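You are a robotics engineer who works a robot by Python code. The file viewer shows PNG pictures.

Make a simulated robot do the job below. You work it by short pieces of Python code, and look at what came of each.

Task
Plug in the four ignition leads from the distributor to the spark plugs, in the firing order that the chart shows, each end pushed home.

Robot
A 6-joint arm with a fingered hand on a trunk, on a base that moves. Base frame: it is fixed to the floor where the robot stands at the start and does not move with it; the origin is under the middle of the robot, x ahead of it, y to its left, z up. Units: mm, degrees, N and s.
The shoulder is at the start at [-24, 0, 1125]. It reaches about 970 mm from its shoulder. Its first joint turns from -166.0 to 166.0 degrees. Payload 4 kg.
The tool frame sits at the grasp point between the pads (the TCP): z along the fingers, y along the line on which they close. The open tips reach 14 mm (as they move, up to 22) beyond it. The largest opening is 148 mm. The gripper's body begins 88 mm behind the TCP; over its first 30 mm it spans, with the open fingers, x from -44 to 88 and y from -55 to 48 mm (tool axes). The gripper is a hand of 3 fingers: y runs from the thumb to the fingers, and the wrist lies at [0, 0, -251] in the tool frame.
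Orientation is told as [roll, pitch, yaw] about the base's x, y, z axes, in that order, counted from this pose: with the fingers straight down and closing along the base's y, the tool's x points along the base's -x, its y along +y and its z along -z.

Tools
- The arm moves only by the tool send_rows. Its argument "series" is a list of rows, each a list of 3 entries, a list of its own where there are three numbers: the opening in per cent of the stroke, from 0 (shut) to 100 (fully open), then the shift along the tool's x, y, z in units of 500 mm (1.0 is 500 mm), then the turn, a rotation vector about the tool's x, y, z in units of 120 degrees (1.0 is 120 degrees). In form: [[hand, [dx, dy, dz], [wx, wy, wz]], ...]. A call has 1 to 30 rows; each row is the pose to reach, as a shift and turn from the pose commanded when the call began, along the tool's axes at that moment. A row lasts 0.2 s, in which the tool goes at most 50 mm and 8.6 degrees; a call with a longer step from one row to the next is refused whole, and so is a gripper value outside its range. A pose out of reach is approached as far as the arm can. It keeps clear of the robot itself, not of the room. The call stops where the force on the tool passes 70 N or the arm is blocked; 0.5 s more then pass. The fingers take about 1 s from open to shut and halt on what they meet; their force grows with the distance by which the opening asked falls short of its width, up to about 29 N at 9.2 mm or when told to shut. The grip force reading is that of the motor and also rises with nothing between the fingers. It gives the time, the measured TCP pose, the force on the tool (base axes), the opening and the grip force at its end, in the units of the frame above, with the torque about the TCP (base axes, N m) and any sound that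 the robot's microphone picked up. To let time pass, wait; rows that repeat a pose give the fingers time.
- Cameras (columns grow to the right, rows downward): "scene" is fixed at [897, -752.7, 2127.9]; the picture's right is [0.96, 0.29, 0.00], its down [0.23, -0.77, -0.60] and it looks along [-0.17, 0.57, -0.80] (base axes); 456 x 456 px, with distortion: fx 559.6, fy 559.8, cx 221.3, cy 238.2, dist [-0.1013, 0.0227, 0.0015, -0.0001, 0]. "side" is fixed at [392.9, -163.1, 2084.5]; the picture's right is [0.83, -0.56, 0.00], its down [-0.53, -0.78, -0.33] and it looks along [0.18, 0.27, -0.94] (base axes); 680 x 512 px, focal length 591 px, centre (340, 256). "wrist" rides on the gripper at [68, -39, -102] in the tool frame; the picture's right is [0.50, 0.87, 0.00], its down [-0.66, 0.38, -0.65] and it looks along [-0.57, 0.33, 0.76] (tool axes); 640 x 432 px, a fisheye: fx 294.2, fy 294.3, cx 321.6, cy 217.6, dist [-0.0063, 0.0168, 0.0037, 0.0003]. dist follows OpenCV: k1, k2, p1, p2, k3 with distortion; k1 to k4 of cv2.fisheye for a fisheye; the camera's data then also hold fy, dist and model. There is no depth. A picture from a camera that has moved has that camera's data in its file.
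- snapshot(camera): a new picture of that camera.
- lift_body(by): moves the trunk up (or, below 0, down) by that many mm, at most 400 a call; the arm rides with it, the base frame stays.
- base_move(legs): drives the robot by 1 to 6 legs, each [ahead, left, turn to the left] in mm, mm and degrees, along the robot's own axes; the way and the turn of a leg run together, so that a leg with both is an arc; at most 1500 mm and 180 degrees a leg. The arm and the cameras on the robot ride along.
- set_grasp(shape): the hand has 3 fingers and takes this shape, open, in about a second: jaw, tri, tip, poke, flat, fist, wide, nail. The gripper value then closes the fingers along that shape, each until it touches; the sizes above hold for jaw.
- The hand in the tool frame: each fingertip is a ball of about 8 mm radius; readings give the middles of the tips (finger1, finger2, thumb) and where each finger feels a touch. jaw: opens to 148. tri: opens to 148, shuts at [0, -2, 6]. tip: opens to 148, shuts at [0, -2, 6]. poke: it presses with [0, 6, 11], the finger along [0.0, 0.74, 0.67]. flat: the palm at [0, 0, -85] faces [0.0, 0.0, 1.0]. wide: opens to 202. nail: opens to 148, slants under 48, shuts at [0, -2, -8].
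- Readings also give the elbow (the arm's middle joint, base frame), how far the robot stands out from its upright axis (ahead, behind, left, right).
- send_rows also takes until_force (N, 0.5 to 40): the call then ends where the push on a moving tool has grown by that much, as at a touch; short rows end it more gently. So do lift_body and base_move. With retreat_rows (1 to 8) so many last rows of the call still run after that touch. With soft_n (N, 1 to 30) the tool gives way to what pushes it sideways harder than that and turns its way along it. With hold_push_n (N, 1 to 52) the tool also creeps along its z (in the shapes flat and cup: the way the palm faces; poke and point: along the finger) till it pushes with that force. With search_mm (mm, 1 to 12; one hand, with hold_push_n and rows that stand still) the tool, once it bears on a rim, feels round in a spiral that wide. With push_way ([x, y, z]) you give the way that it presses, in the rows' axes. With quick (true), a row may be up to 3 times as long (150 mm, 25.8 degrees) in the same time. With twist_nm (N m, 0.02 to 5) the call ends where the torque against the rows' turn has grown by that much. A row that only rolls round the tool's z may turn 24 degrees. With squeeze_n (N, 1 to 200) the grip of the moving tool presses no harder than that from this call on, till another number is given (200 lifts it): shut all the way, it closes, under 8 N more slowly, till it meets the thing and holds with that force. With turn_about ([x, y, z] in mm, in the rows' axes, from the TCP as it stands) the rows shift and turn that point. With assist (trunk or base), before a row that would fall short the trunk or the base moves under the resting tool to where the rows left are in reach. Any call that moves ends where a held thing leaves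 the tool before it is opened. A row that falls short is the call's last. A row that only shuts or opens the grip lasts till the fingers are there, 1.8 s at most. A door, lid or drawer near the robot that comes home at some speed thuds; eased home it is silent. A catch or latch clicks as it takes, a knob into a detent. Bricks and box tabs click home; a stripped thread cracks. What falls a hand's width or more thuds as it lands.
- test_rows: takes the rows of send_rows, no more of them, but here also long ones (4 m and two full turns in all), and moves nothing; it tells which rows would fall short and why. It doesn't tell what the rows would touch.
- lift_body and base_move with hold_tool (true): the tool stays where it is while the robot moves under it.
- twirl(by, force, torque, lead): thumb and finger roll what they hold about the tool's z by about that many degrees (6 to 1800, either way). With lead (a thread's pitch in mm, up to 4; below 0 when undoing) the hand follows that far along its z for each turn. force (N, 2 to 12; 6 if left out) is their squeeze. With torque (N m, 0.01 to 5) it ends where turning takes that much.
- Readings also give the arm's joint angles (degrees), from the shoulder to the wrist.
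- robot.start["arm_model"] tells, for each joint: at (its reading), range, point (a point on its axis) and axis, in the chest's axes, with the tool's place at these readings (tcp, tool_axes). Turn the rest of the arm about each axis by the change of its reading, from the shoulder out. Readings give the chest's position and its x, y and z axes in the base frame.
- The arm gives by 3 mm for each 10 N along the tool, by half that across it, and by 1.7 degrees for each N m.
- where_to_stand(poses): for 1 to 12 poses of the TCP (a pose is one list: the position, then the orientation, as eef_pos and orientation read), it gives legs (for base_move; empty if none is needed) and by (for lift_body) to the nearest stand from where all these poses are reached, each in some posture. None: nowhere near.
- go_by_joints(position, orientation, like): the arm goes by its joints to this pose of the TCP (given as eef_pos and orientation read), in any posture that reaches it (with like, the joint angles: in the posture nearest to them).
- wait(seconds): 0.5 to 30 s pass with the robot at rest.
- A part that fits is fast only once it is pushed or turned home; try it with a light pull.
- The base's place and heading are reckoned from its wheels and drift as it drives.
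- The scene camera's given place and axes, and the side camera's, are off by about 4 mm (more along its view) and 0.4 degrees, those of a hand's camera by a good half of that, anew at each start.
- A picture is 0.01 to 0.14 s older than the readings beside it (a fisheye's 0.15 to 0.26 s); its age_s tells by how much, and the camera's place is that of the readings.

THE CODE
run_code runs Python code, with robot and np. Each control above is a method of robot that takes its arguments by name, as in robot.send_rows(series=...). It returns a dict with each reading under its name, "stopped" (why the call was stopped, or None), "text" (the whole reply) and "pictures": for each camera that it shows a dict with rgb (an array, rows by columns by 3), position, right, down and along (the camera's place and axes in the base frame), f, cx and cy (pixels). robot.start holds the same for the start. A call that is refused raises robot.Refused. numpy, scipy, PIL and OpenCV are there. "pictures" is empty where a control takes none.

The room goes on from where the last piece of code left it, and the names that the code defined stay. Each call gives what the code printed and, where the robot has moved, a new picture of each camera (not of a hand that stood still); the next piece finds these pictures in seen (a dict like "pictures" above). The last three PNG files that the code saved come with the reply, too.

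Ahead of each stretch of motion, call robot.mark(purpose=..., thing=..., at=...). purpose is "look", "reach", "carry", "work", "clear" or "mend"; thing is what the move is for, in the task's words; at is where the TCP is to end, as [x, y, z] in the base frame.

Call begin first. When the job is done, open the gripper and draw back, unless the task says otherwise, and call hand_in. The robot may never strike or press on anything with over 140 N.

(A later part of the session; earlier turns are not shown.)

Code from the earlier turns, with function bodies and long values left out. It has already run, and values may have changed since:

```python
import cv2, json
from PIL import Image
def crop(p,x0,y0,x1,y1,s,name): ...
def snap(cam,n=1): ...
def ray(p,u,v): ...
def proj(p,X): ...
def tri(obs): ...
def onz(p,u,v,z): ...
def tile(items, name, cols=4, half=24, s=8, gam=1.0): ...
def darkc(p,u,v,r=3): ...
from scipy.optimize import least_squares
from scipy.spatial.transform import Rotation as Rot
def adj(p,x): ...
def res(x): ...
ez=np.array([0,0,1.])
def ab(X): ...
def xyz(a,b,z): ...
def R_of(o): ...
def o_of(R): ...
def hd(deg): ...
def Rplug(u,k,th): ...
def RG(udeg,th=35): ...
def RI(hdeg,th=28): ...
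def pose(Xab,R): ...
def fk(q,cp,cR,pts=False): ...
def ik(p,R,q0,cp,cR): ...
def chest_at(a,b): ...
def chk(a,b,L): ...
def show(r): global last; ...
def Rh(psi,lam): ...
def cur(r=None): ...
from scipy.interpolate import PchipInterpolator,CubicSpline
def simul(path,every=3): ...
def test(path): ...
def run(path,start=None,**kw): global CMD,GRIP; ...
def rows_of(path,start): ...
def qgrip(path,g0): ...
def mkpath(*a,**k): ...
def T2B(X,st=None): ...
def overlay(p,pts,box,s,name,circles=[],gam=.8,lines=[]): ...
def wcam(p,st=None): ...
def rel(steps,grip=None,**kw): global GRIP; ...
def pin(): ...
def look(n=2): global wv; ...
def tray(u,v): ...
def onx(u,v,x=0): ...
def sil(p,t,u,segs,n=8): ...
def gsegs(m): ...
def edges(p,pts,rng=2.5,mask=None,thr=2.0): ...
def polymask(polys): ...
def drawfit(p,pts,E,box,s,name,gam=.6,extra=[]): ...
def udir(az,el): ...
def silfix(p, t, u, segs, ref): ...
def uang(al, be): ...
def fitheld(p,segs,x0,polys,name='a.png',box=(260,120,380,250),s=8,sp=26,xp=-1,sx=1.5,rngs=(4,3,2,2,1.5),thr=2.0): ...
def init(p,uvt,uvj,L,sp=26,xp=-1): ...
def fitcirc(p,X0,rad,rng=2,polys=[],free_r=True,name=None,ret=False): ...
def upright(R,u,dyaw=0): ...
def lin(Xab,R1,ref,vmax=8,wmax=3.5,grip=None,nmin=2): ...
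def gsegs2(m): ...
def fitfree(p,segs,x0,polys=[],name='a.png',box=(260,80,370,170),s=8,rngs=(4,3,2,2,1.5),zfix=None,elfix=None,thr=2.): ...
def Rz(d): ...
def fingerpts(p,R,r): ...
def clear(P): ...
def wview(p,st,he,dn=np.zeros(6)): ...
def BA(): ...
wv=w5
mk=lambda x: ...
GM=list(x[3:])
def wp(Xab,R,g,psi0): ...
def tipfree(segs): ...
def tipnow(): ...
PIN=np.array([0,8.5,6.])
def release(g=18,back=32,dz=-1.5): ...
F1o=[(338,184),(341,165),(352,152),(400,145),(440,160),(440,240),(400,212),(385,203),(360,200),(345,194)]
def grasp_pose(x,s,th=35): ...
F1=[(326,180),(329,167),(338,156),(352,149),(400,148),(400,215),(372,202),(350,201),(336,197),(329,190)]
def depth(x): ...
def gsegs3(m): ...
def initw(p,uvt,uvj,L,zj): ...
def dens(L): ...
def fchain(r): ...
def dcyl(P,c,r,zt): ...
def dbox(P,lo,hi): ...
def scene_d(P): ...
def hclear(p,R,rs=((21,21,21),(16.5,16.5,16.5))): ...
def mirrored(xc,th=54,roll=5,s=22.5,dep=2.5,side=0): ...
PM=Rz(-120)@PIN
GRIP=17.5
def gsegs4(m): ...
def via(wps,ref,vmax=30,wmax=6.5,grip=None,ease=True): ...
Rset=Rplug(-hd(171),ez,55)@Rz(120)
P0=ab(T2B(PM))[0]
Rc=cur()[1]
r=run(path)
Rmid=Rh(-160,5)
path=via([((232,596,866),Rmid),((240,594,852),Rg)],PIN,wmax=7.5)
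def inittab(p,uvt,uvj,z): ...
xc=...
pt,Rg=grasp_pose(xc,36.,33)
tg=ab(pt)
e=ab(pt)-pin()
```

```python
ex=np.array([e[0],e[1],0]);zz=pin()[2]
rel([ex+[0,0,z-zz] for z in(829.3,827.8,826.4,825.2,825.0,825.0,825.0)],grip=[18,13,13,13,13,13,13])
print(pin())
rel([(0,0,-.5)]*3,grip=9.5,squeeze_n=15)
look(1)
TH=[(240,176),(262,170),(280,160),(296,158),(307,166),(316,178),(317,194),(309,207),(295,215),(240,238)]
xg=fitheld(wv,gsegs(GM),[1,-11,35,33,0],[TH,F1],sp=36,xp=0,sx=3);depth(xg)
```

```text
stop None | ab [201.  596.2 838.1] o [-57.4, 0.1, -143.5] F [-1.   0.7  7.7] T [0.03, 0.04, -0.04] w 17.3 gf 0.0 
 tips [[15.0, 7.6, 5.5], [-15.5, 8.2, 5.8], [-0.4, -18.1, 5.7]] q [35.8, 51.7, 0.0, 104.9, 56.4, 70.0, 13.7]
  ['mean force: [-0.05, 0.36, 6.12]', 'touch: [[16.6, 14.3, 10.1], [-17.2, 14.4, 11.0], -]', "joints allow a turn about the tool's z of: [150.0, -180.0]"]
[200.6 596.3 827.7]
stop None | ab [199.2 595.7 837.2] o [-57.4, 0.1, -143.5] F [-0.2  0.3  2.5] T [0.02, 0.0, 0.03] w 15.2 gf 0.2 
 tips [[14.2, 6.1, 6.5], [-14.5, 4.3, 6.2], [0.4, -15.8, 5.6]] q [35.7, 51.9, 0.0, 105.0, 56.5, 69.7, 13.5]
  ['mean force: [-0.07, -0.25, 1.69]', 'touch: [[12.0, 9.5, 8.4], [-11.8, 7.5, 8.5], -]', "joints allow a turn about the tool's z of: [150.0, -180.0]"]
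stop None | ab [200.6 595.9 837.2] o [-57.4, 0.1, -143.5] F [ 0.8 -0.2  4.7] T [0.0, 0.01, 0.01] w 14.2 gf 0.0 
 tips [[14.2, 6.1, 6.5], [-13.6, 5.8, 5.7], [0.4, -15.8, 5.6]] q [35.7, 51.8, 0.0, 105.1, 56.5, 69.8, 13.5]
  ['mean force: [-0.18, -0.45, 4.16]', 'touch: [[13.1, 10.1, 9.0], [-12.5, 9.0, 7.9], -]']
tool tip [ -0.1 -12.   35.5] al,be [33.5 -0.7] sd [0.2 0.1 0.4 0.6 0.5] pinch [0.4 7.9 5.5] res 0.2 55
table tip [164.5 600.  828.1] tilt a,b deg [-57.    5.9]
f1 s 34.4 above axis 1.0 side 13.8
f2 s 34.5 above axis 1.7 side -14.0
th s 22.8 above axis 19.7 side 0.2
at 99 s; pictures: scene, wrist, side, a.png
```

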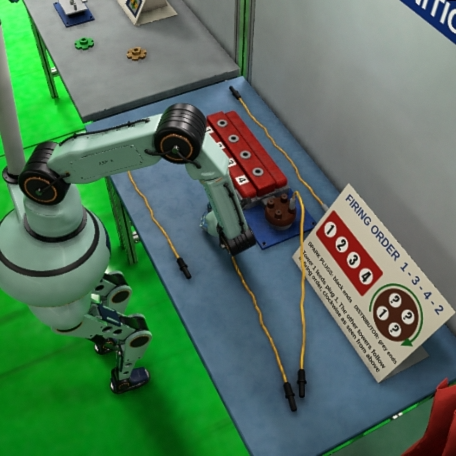

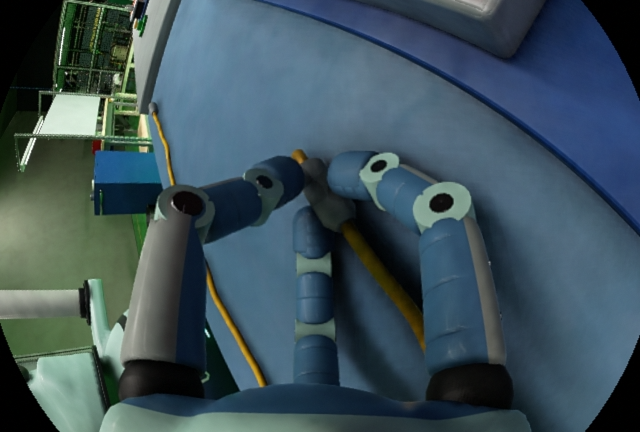

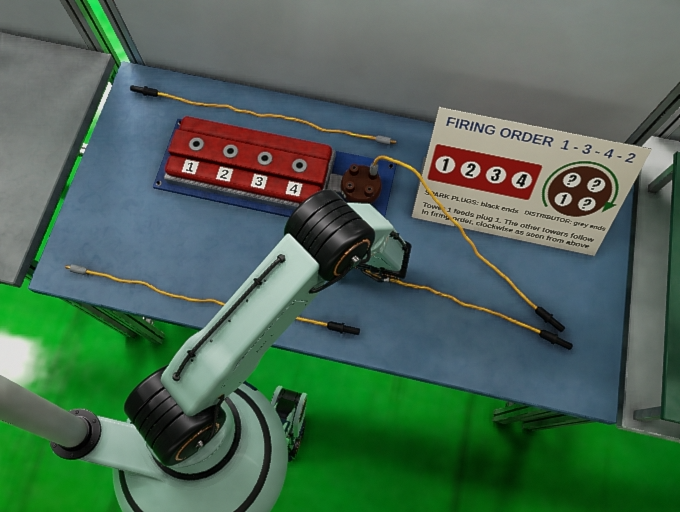

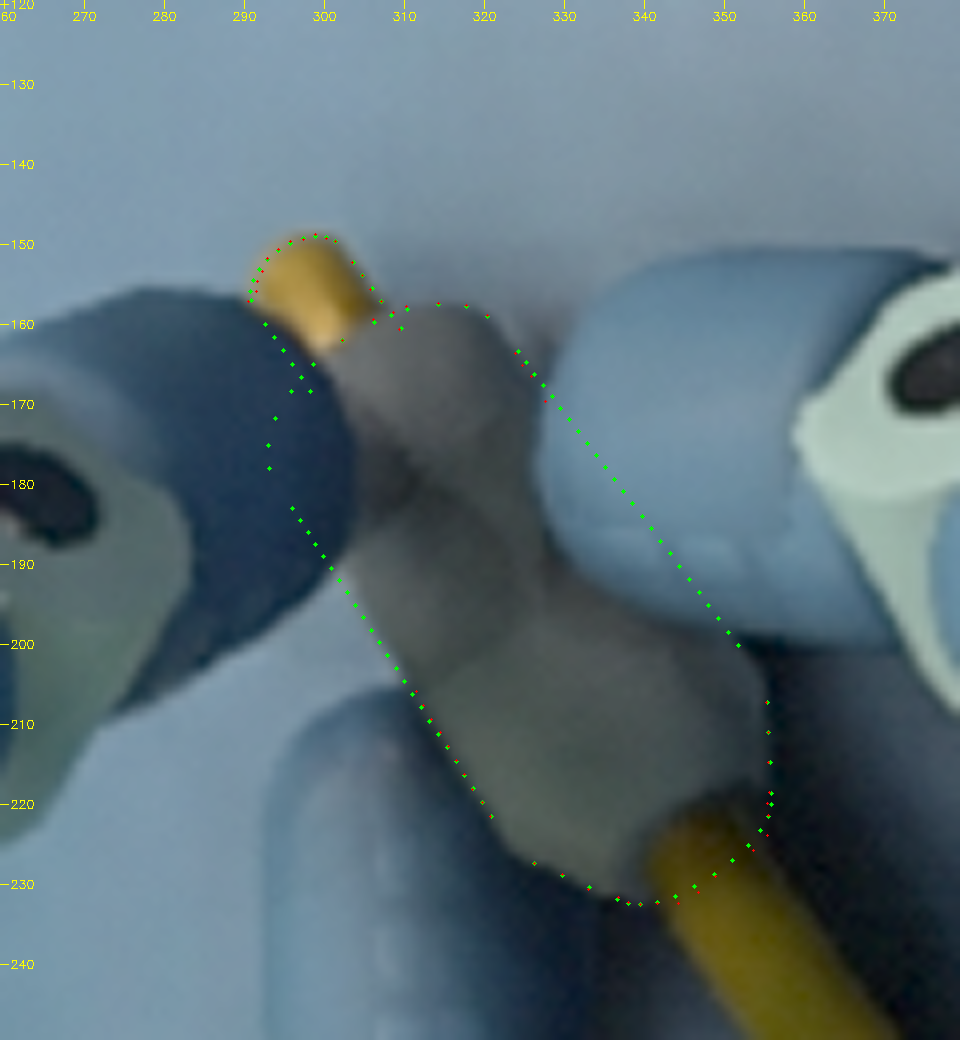

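```python
rel([(0,0,-1.5)]*3,grip=6.4)
look(1)
xg=fitheld(wv,gsegs(GM),xg,[TH,F1],sp=36,xp=0,sx=3);depth(xg)
```

```text
stop None | ab [200.3 595.5 833.9] o [-57.4, 0.1, -143.5] F [-0.8 -0.2  2.2] T [0.0, -0.01, 0.01] w 13.3 gf 11.9 
 tips [[11.9, 3.7, 5.9], [-14.2, 3.0, 4.8], [0.2, -9.4, 4.9]] q [35.7, 52.2, 0.0, 104.7, 56.5, 69.8, 13.5]
  ['mean force: [-0.62, -0.38, 2.56]', 'touch: [[6.6, 2.7, 5.1], [-9.1, 2.6, 5.1], [0.0, -5.7, 6.7]]', "joints allow a turn about the tool's z of: [150.0, -180.0]"]
stop None | ab [200.3 595.5 833.9] o [-57.4, 0.1, -143.5] F [ 0.  -0.3  3. ] T [0.0, 0.03, 0.01] w 13.4 gf 12.9 
 tips [[11.9, 3.7, 5.9], [-14.2, 3.0, 4.8], [0.3, -9.9, 3.2]] q [35.7, 52.2, 0.0, 104.7, 56.5, 69.8, 13.5]
  ['mean force: [-0.35, -0.47, 2.5]', 'touch: [[7.2, 3.0, 4.5], [-8.8, 3.0, 4.4], [0.2, -5.2, 6.9]]']
tool tip [ -0.7 -13.6  35.3] al,be [33.3 -0.5] sd [0.2 0.1 0.4 0.6 0.5] pinch [-0.4  6.2  5.3] res 0.13 52
table tip [163.4 599.1 826.3] tilt a,b deg [-57.    6.1]
f1 s 34.2 above axis 1.7 side 12.3
f2 s 34.5 above axis 2.9 side -13.8
th s 28.9 above axis 14.6 side 0.8
at 100 s; pictures: scene, wrist, side, a.png
```

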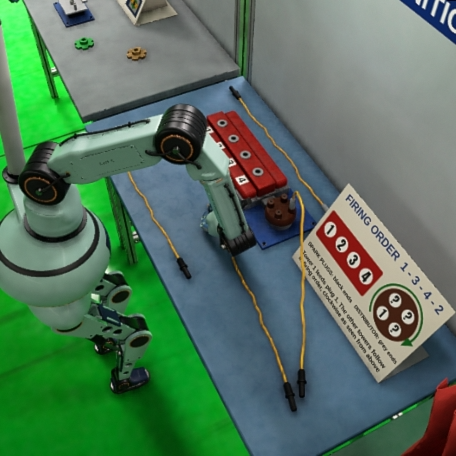

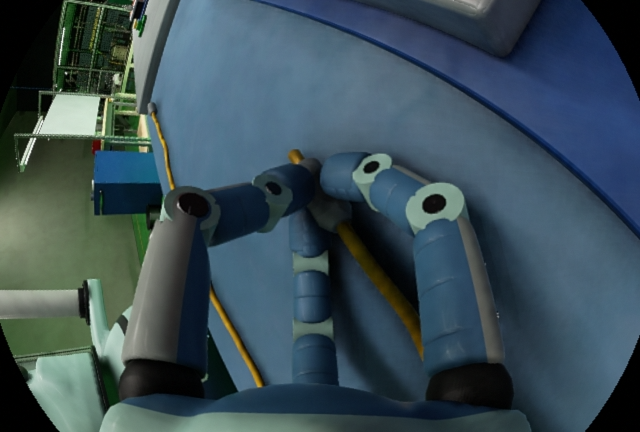

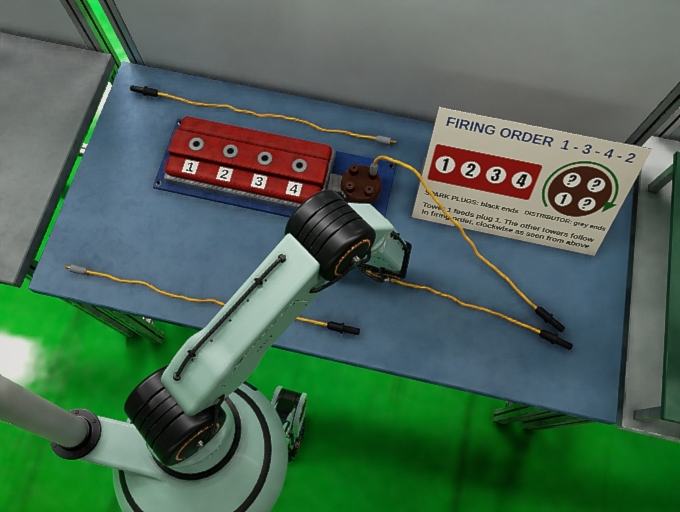

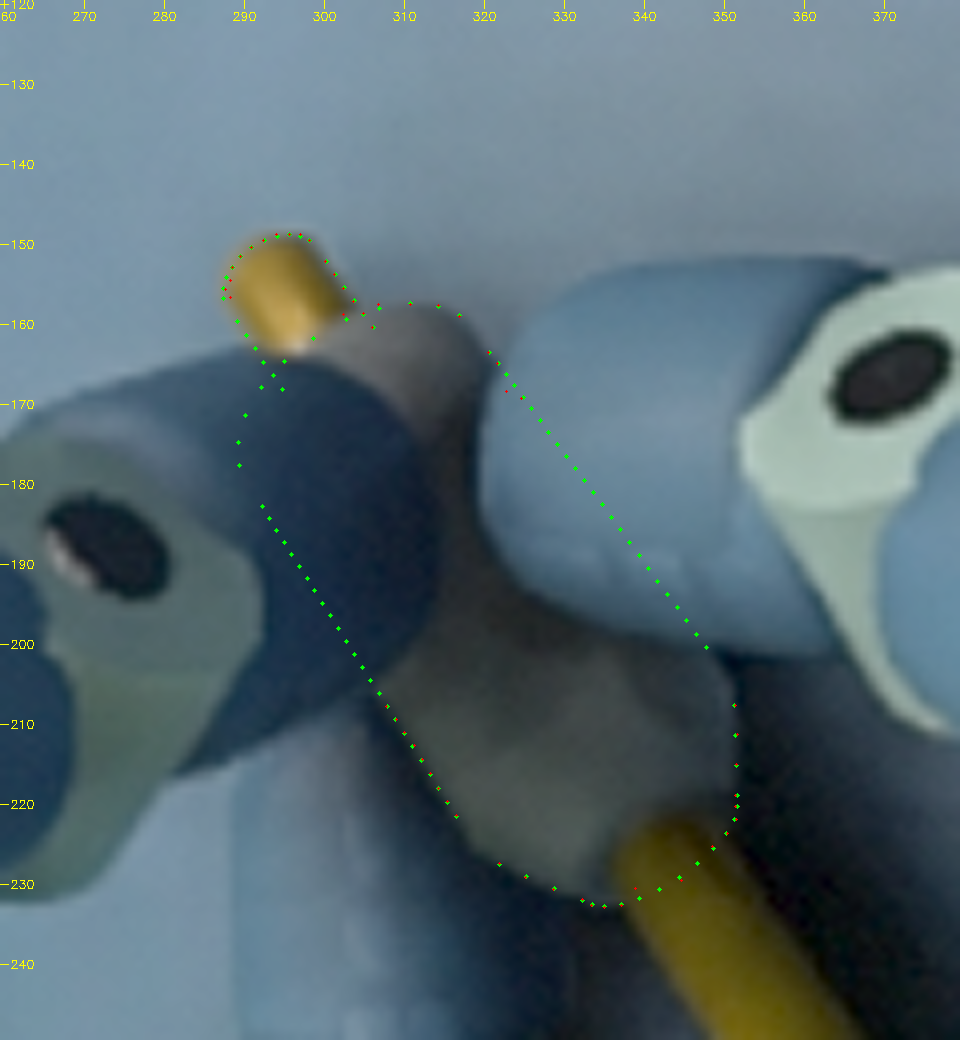

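```python
TIP=xg[:3].copy();t0=tipnow()
path=mkpath([(t0[0]+14,t0[1]+4,838,-186,42,GRIP),(262,636,852,-182,-33,GRIP)],ref=TIP,psi0=-186,vmax=34,wmax=7.5)
print([hclear(p,R,((14,14,10),))[0] for g,p,R in path])
robot.mark(purpose='carry',thing='grey end of the second ignition lead',at=list(map(float,xyz(323,737,950))))
run(path);look(1)
TH=[(240,180),(266,170),(280,164),(298,161),(311,167),(319,178),(320,194),(314,207),(298,218),(240,240)]
F1=[(318,182),(321,167),(332,156),(352,149),(400,148),(400,215),(372,204),(345,203),(330,199),(321,192)]
xg=fitheld(wv,gsegs(GM),xg,[TH,F1],sp=34,xp=-.7,sx=2);depth(xg)
```

```text
[2.1, 12.2, 19.9, 26.4, 32.4, 38.1, 43.2, 46.4, 45.9, 44.9, 43.8, 42.3, 40.6, 39.2, 38.5]
stop None | ab [254.1 640.2 888.8] o [33.3, 0.0, -138.5] F [-0.2  0.4 -0.7] T [0.02, 0.01, -0.03] w 12.4 gf 9.0 
 tips [[13.2, 5.0, 5.5], [-14.0, 4.9, 6.1], [0.4, -8.9, 3.0]] q [-0.8, 31.7, 0.0, 114.2, -54.0, 42.7, 139.0]
  ['touch: [[6.8, 5.5, 6.2], [-7.5, 4.1, 5.9], [0.3, -4.5, 8.1]]', "joints allow a turn about the tool's z of: [30.0, -310.0]"]
stop None | ab [254.1 639.9 888.7] o [33.1, 0.0, -138.5] F [-0.4 -0.1 -0.7] T [0.04, 0.04, -0.01] w 13.4 gf 12.2 
 tips [[12.1, 5.2, 5.2], [-13.9, 4.0, 5.3], [0.4, -8.9, 3.0]] q [-0.7, 31.7, 0.0, 114.2, -53.9, 42.6, 139.0]
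  ['mean force: [-0.29, -0.03, -0.51]', 'touch: [[6.7, 4.8, 5.7], [-8.2, 5.3, 4.4], [-0.8, -5.5, 7.9]]']
tool tip [ -1.8 -16.7  37. ] al,be [44.6  0.3] sd [0.3 0.2 0.5 1.1 0.8] pinch [-2.   7.2 12.7] res 0.24 45
table tip [260.3 638.  848.6] tilt a,b deg [-11.4   0.6]
f1 s 37.9 above axis 6.7 side 14.1
f2 s 37.1 above axis 7.5 side -11.9
th s 29.6 above axis 18.3 side 2.4
at 106 s; pictures: scene, wrist, side, a.png
```

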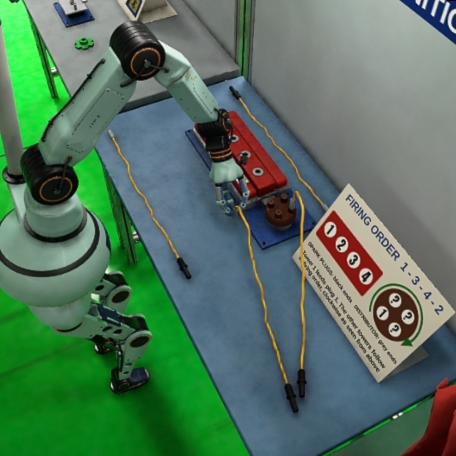

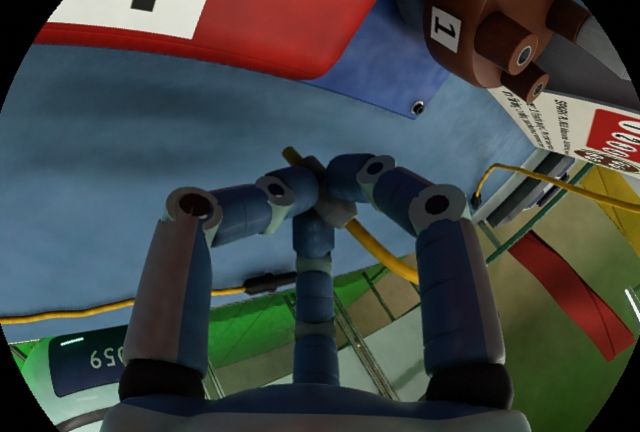

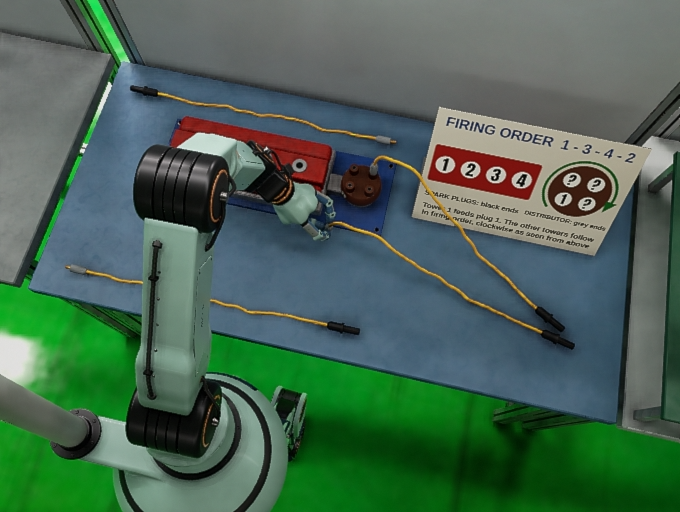

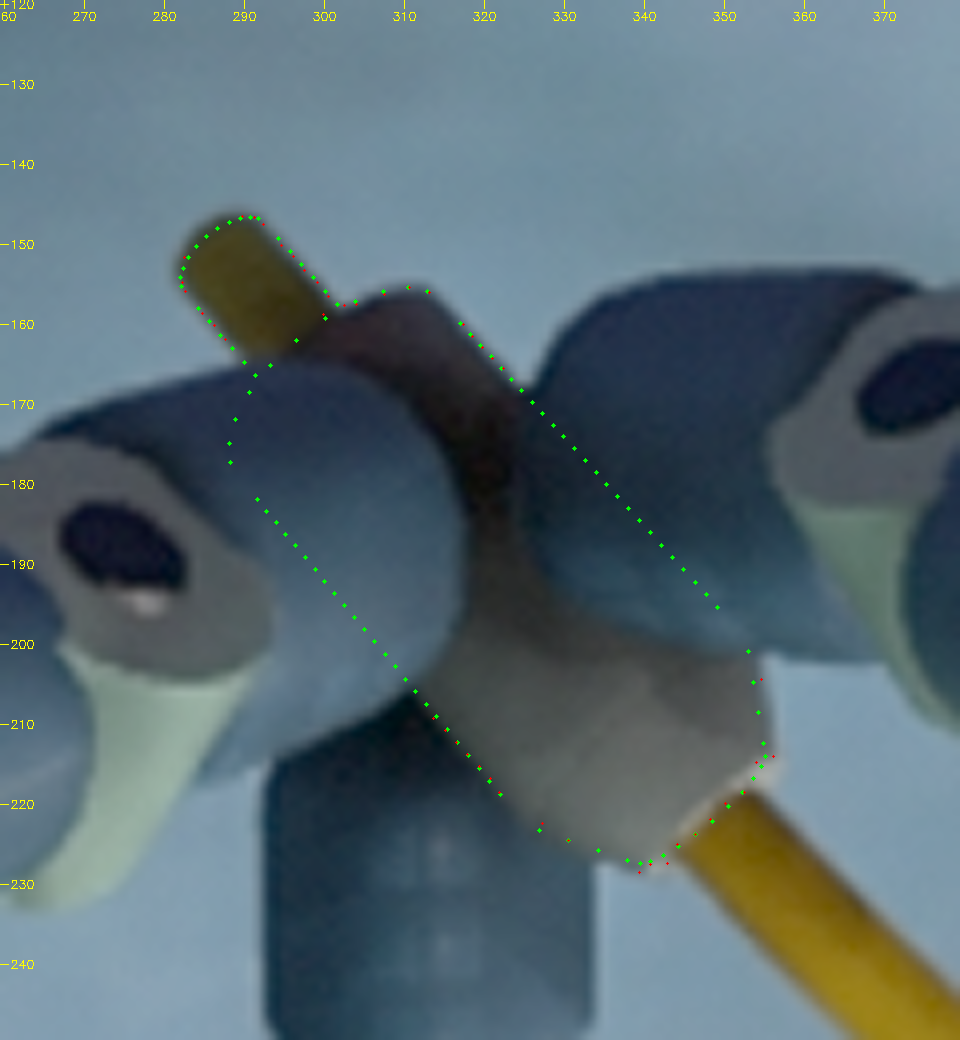

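```python
def fitheld(p,segs,x0,polys,name='a.png',box=(260,120,380,250),s=8,dist=(13.6,13.6,14.3),sg=.8,rngs=(4,3,2,2,1.5),thr=2.0,tips=None,sp=35):
    pp,R=p['st'];x=np.array(x0,float);mask=polymask(polys);tips=np.array(tips or last['fingertips'])
    mk=lambda x:sil(p,pp+R@x[:3],R@uang(*x[3:5]),segs)
    def dd(x):
        u=uang(*x[3:5]);d=tips-x[:3];return np.linalg.norm(d-np.outer(d@u,u),axis=1)
    for rg in rngs:
        E=edges(p,mk(x),rg,mask,thr)
        def f(x):
            A=proj(p,[a[0] for a in mk(x)]);r=np.array([(A[i]-e)@nn for i,e,nn in E])
            r=np.sign(r)*np.sqrt(np.log1p((r/.5)**2))*.5
            return np.r_[r,0 if dist is None else (dd(x)-dist)/sg*1.2]
        s_=least_squares(f,x);x=s_.x
    drawfit(p,mk(x),E,box,s,name)
    u=uang(*x[3:5])
    print('tool tip',x[:3],'al,be',x[3:5],'dist',dd(x),'res',round(float(np.median(abs(f(x)))),2),len(E))
    print('table tip',ab(pp+R@x[:3]),'tilt a,b deg',np.degrees(ab(R@u)[:2]))
    return x
wa=wv;xa=fitheld(wa,gsegs(GM),[0,-17,33,42,0],[TH,F1],rngs=(2,1.5,1.2));depth(xa)
show(robot.wait(seconds=2));wv=wcam(snap('wrist',1))
xg=fitheld(wv,gsegs(GM),xa,[TH,F1],rngs=(2,1.5,1.2));depth(xg)
A=np.hstack([cv2.resize((255*(w['rgb'][135:245,270:380]/255.)**.6).astype(np.uint8),None,fx=5,fy=5,interpolation=cv2.INTER_CUBIC) for w in(wa,wv)]);Image.fromarray(A).save('b.png')
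```

```text
tool tip [  0.3 -17.5  33.6] al,be [43.2  1.8] dist [13.2 13.6 14.6] res 0.31 33
table tip [257.8 640.2 851. ] tilt a,b deg [-10.    2.1]
f1 s 35.8 above axis 2.8 side 12.9
f2 s 35.8 above axis 3.6 side -13.1
th s 28.2 above axis 14.6 side 1.0
stop None | ab [254.1 640.  888.8] o [33.3, 0.1, -138.4] F [-0.6 -0.  -0.7] T [0.02, 0.04, 0.0] w 11.5 gf 8.4 
 tips [[11.3, 2.9, 4.9], [-12.2, 4.4, 4.4], [-0.3, -8.0, 2.8]] q [-0.8, 31.7, 0.0, 114.2, -53.9, 42.7, 139.0]
  ['mean force: [0.0, 0.01, -0.42]', 'touch: [[6.0, 5.3, 8.9], [-6.5, 5.4, 7.9], [-0.7, -7.1, 11.2]]']
tool tip [ -2.6 -16.8  36.6] al,be [40.2 -3.6] dist [12.8 12.9 15.1] res 0.36 28
table tip [260.  637.3 849. ] tilt a,b deg [-7.  -3.3]
f1 s 37.7 above axis 5.5 side 11.5
f2 s 37.6 above axis 4.6 side -12.0
th s 31.6 above axis 15.1 side 0.3
at 111 s; pictures: scene, wrist, side, a.png, b.png
```

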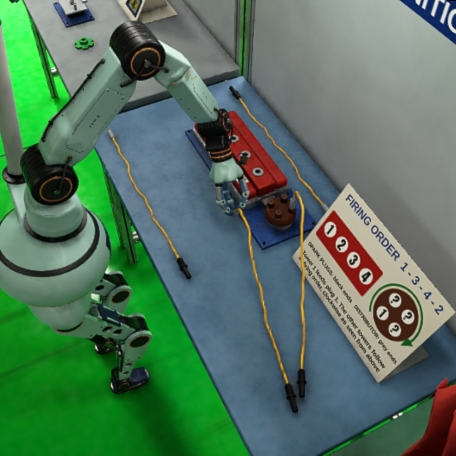

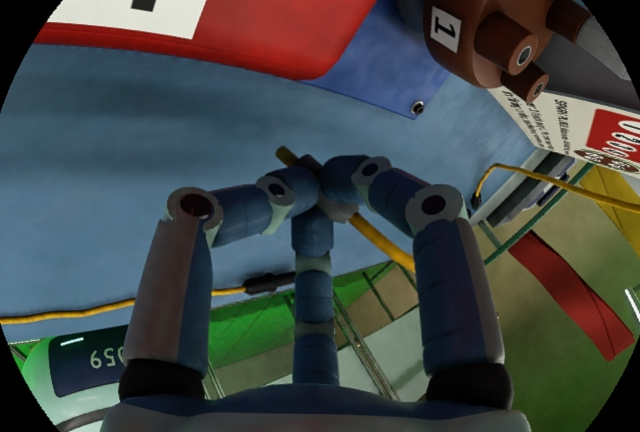

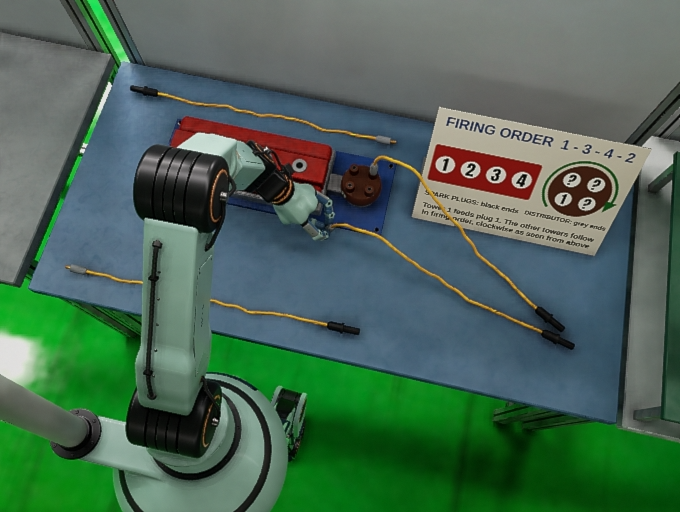

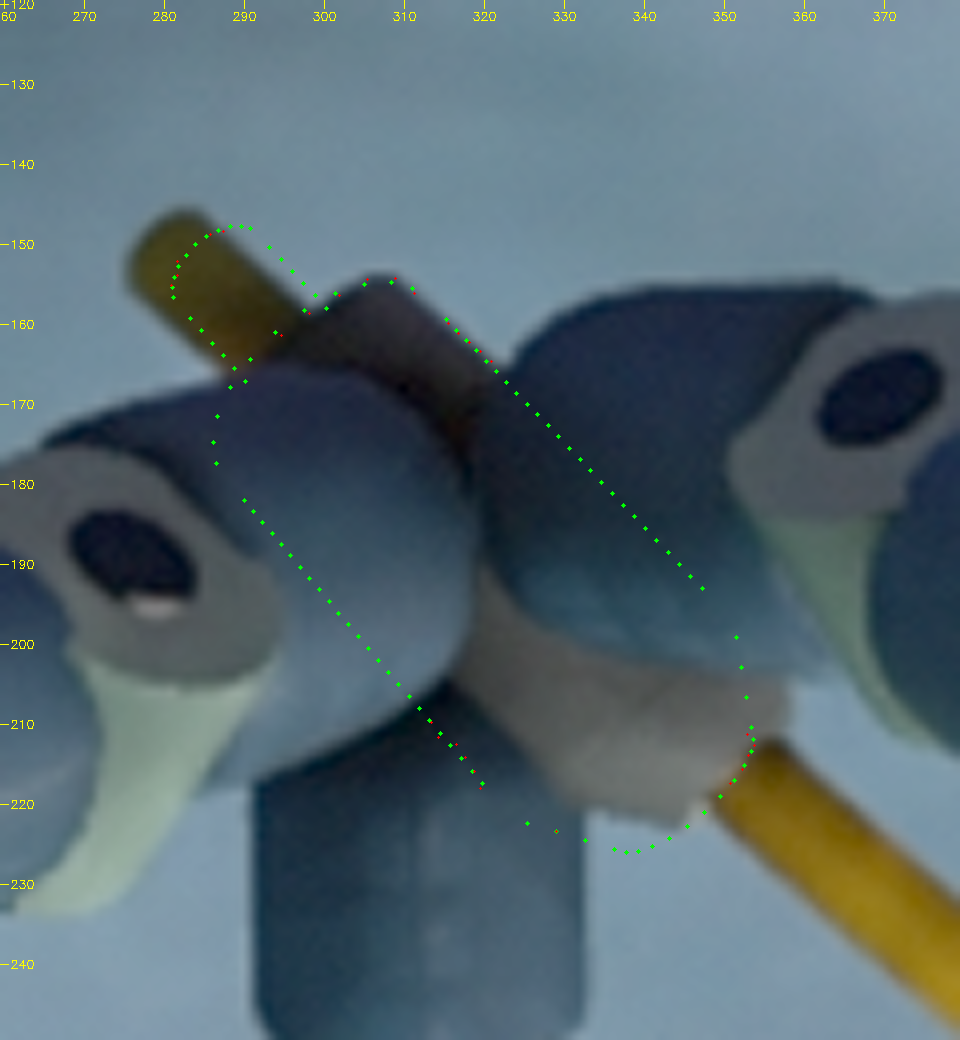

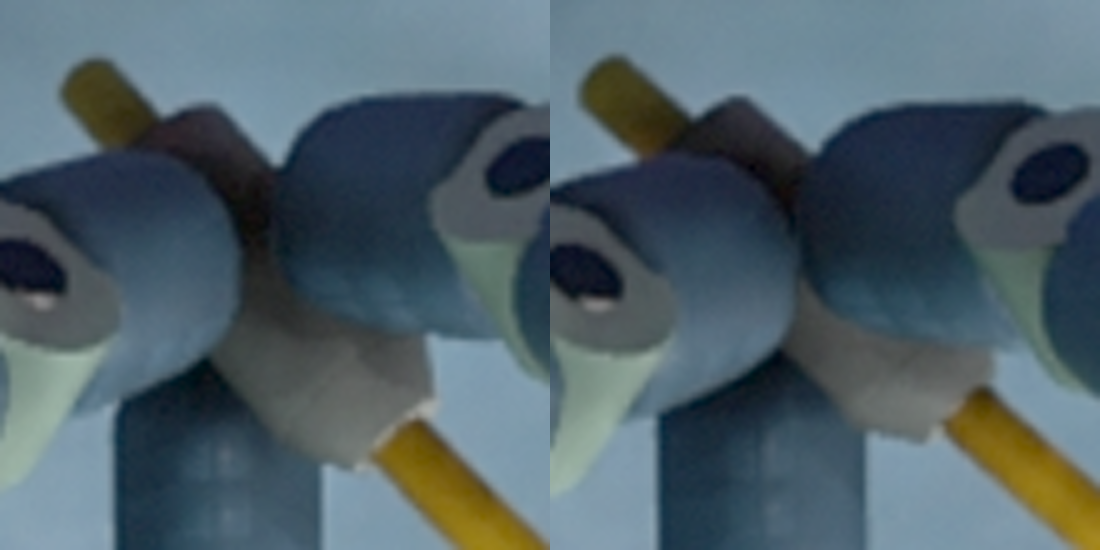

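```python
path=mkpath([(207,612,831.5,-188,36,GRIP)],ref=np.array([0,5,6.]),psi0=-182,vmax=34,wmax=8)
robot.mark(purpose='mend',thing='grey end of the second ignition lead',at=list(map(float,path[-1][1])))
r=run(path)
```

```text
stop None | ab [208.9 611.2 843.2] o [-36.2, 0.2, -145.4] F [2.6 1.7 4.2] T [0.04, 0.02, 0.0] w 12.3 gf 9.2 
 tips [[11.3, 2.9, 4.9], [-12.4, 2.9, 5.3], [-0.1, -7.2, 1.7]] q [29.7, 40.4, 0.0, 112.1, 52.8, 49.7, 24.0]
  ['touch: [[6.6, 4.7, 9.8], [-7.1, 5.5, 7.7], [-0.2, -7.2, 10.9]]', "joints allow a turn about the tool's z of: [140.0, -190.0]"]
at 114 s; pictures: scene, wrist, side
```

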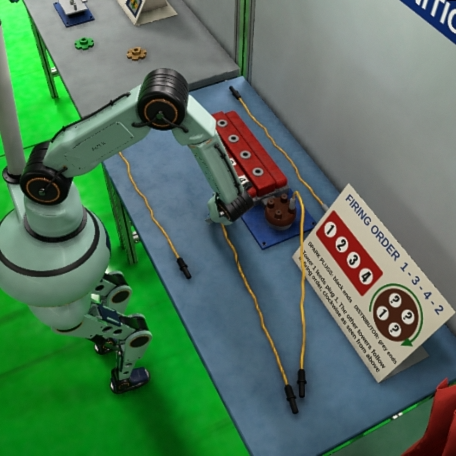

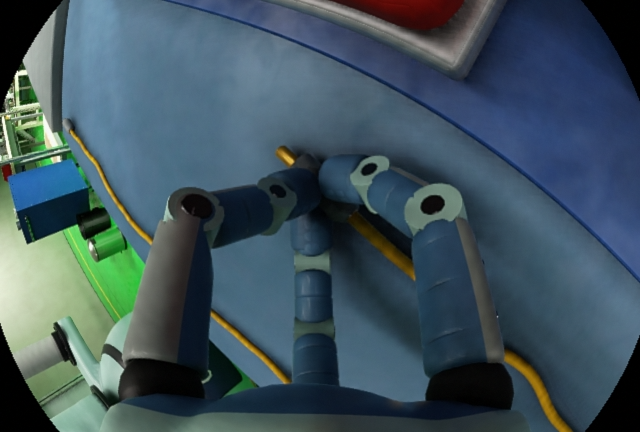

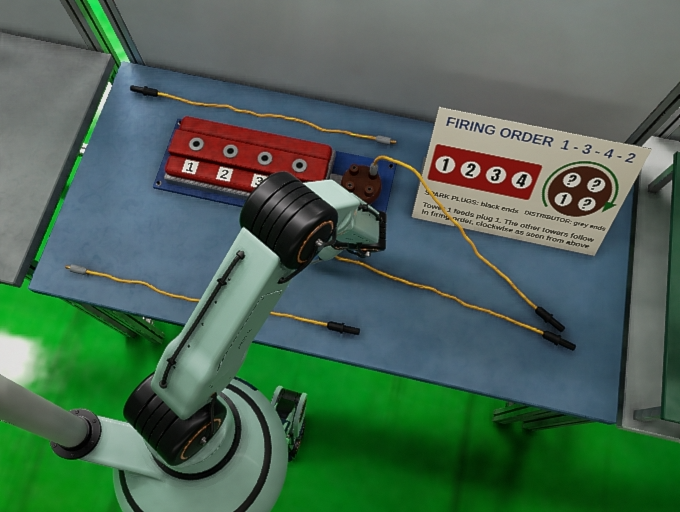

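```python
rel([(0,0,0)],grip=16)
look(2)
THo=[(220,160),(275,150),(292,158),(299,182),(278,206),(220,228)]
F1o=[(335,184),(338,166),(350,152),(400,146),(440,160),(440,240),(400,213),(382,203),(358,200),(342,194)]
overlay(wv,[],(240,110,400,270),6,'b.png',gam=.6)
```

```text
stop None | ab [208.8 611.3 843.2] o [-36.2, 0.2, -145.4] F [ 0.5  0.7 -0.5] T [0.01, 0.01, 0.01] w 23.5 gf 0.0 
 tips [[17.1, 8.5, 5.4], [-16.9, 10.0, 4.5], [0.1, -18.0, 4.6]] q [29.7, 40.4, 0.0, 112.1, 52.8, 49.7, 24.0]
  ['mean force: [0.02, 0.16, 0.42]', "joints allow a turn about the tool's z of: [140.0, -190.0]"]
stop None | ab [208.8 611.3 843.2] o [-36.2, 0.2, -145.4] F [ 0.1 -0.2  0.2] T [0.05, -0.03, -0.04] w 22.7 gf 0.0 
 tips [[17.2, 10.3, 6.8], [-16.9, 9.1, 6.2], [0.7, -19.2, 6.2]] q [29.7, 40.4, 0.0, 112.1, 52.8, 49.7, 24.0]
  ['mean force: [-0.13, 0.33, -0.25]']
at 116 s; pictures: scene, wrist, side, b.png
```

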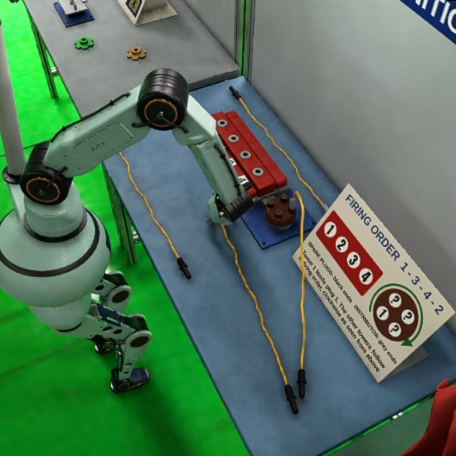

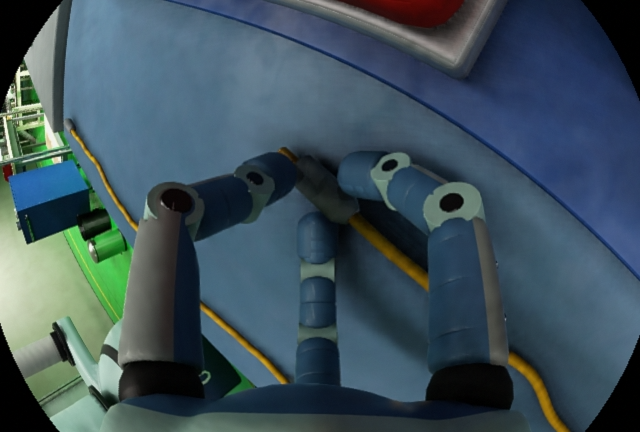

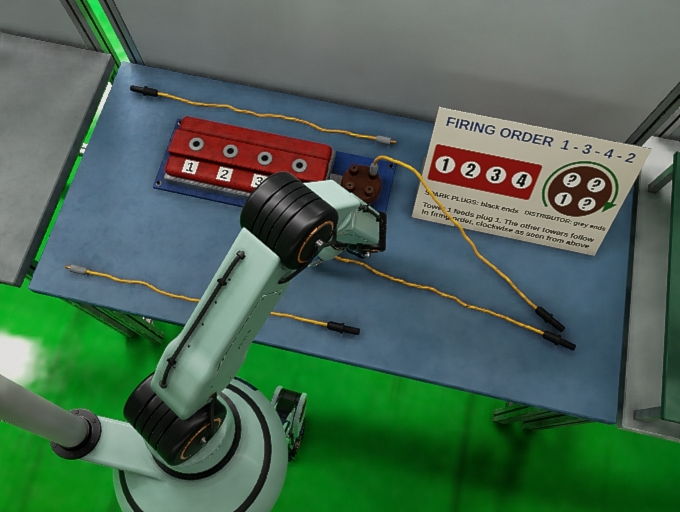

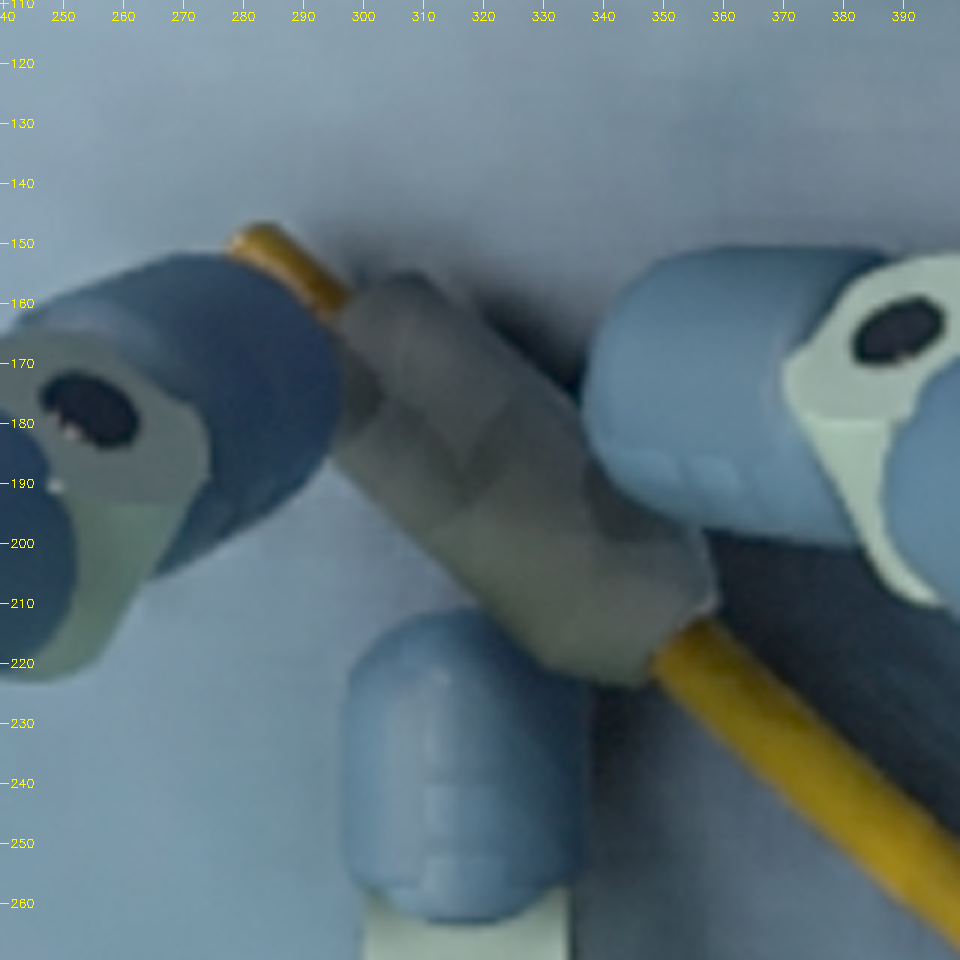

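```python
xc=fitfree(wv,gsegs(GM),inittab(wv,(280.5,150.5),(353,217),827.3),[F1o,THo],box=(260,120,380,240),s=7,zfix=827.3,elfix=0,rngs=(3,2,1.5))
pt,Rg=grasp_pose(xc,38.,42)
tg=ab(pt);tg[2]=830.5
run(lin(tg,Rg,PIN,vmax=5,wmax=4))
e=ab(pt)-pin();print('err',e)
ex=np.array([e[0],e[1],0]);zz=pin()[2]
rel([ex+[0,0,z-zz] for z in(828,826,824,822,821,821,821)],grip=[16,16,11,11,11,11,11])
print(pin())
```

```text
len 51.0
tip [172.9 614.6 827.4] az,el [173.1  -0. ] res 0.28 69
stop None | ab [207.1 609.6 838.9] o [-47.7, -0.2, -143.5] F [ 1.  -0.2  3.5] T [0.03, -0.04, 0.02] w 22.6 gf 0.0 
 tips [[16.4, 8.0, 4.7], [-15.4, 7.8, 6.1], [0.7, -19.2, 6.2]] q [33.3, 47.2, 0.0, 106.2, 54.1, 61.8, 19.1]
  ['touch: [[19.0, 15.0, 10.5], [-18.2, 15.3, 10.9], -]', "joints allow a turn about the tool's z of: [150.0, -190.0]"]
err [ 2.2  0.7 -1.2]
stop None | ab [209.9 608.5 834.5] o [-47.9, -0.2, -143.6] F [ 0.6 -0.  13.1] T [0.13, 0.07, -0.03] w 19.4 gf 9.9 
 tips [[13.1, 3.2, 3.3], [-12.8, 3.7, 3.8], [0.1, -13.5, 4.0]] q [33.5, 48.1, 0.0, 105.6, 54.3, 62.0, 18.6]
  ['mean force: [0.62, 0.42, 12.75]', 'touch: [[10.0, 5.0, 5.0], [-9.4, 3.9, 4.0], [1.2, -10.9, 8.5]]', "joints allow a turn about the tool's z of: [150.0, -190.0]"]
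[211.1 608.3 824.2]
at 119 s; pictures: scene, wrist, side, a.png
```

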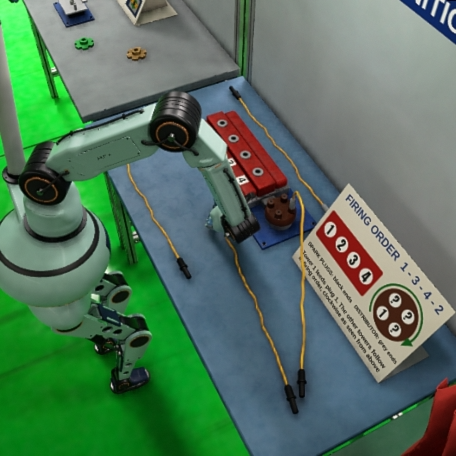

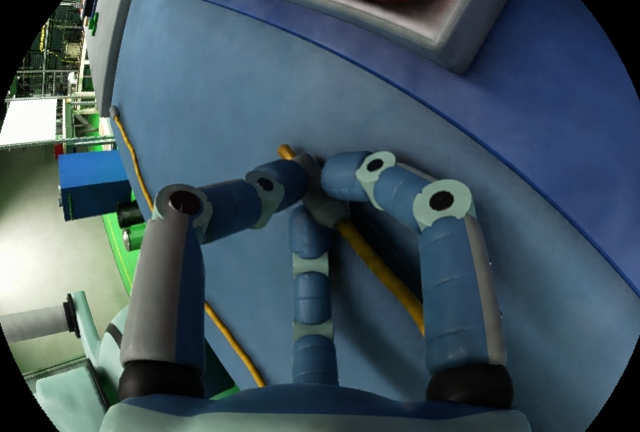

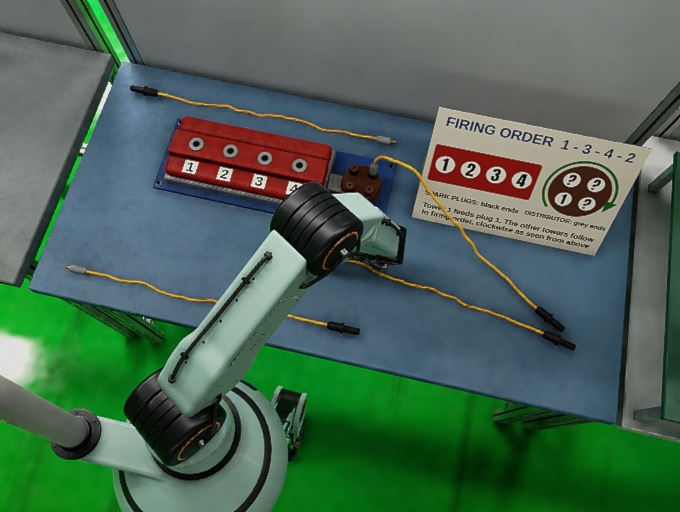

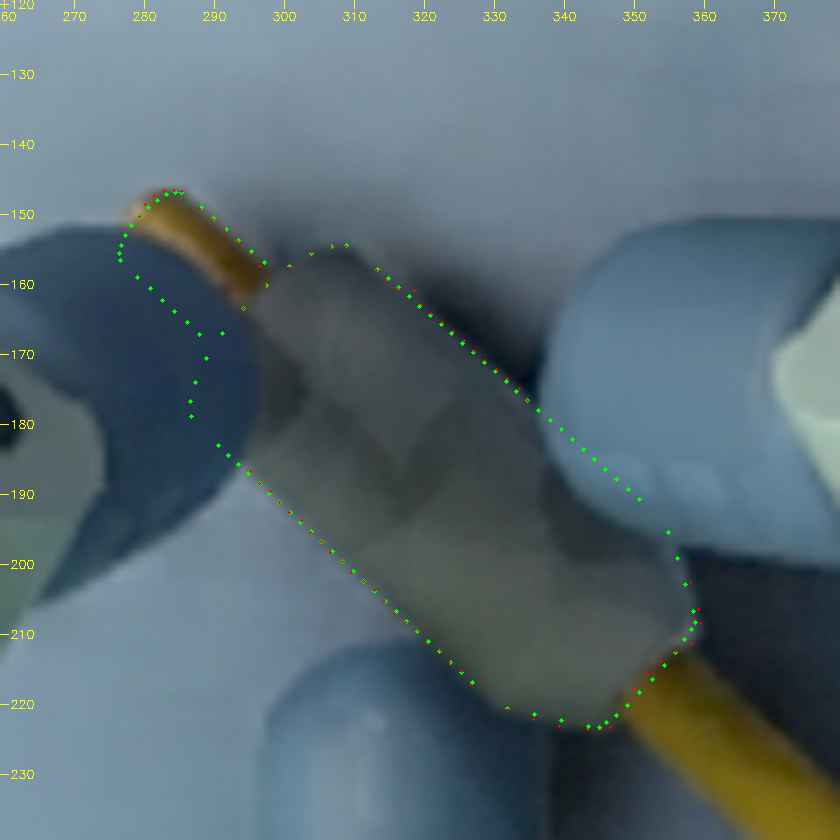

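```python
rel([(0,0,-1.5),(0,0,-2),(0,0,-2)],grip=8.8,squeeze_n=17)
robot.mark(purpose='carry',thing='grey end of the second ignition lead',at=list(map(float,xyz(323,737,950))))
rel([(0,0,3),(0,0,7),(0,0,12),(1,1,20),(2,2,25)])
look(1)
TH=[(240,174),(262,168),(280,160),(296,158),(307,165),(315,178),(316,194),(309,206),(295,215),(240,238)]
F1=[(320,182),(323,167),(334,156),(352,149),(400,148),(400,215),(372,204),(345,203),(332,199),(323,192)]
xg=fitheld(wv,gsegs(GM),[0,-19,33,42,0],[TH,F1]);depth(xg)
```

```text
stop None | ab [210.1 608.6 834.1] o [-48.3, -0.2, -143.8] F [-1.4  0.9 15.6] T [0.17, 0.19, -0.06] w 19.3 gf 16.5 
 tips [[13.1, 3.2, 3.3], [-13.4, 1.5, 4.0], [0.1, -13.5, 4.0]] q [33.6, 48.3, 0.0, 105.4, 54.3, 62.2, 18.5]
  ['touch: [[9.0, 3.1, 4.3], [-8.1, 2.0, 3.8], [1.0, -11.7, 10.6]]', "joints allow a turn about the tool's z of: [150.0, -190.0]"]
stop None | ab [210.4 612.9 854. ] o [-47.7, -0.3, -143.6] F [0.3 0.2 0.2] T [0.01, 0.02, 0.01] w 17.3 gf 14.4 
 tips [[13.4, 4.1, 2.8], [-12.8, 3.5, 4.5], [0.3, -9.7, 2.2]] q [33.5, 45.5, 0.0, 106.1, 53.2, 62.9, 20.7]
  ['touch: [[7.4, 3.9, 3.4], [-8.8, 3.8, 4.0], [0.3, -5.4, 6.1]]', "joints allow a turn about the tool's z of: [150.0, -190.0]"]
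stop None | ab [210.3 612.9 853.8] o [-47.8, -0.3, -143.7] F [ 0.7 -0.1  0.4] T [0.03, 0.01, -0.02] w 17.3 gf 12.4 
 tips [[13.3, 5.5, 3.4], [-13.2, 4.9, 4.1], [-0.2, -9.8, 2.6]] q [33.5, 45.5, 0.0, 106.1, 53.2, 62.9, 20.7]
  ['mean force: [-0.18, 0.48, -0.32]', 'touch: [[8.4, 4.2, 4.4], [-8.1, 4.8, 4.2], [0.3, -4.9, 5.9]]']
tool tip [  0.7 -15.8  34.7] al,be [38.   0.4] dist [13.2 13.8 15.1] res 0.22 55
table tip [174.3 617.8 842.2] tilt a,b deg [-56.7   7.2]
f1 s 37.7 above axis 2.5 side 12.9
f2 s 36.9 above axis 2.6 side -13.6
th s 29.0 above axis 15.1 side -0.7
at 122 s; pictures: scene, wrist, side, a.png
```

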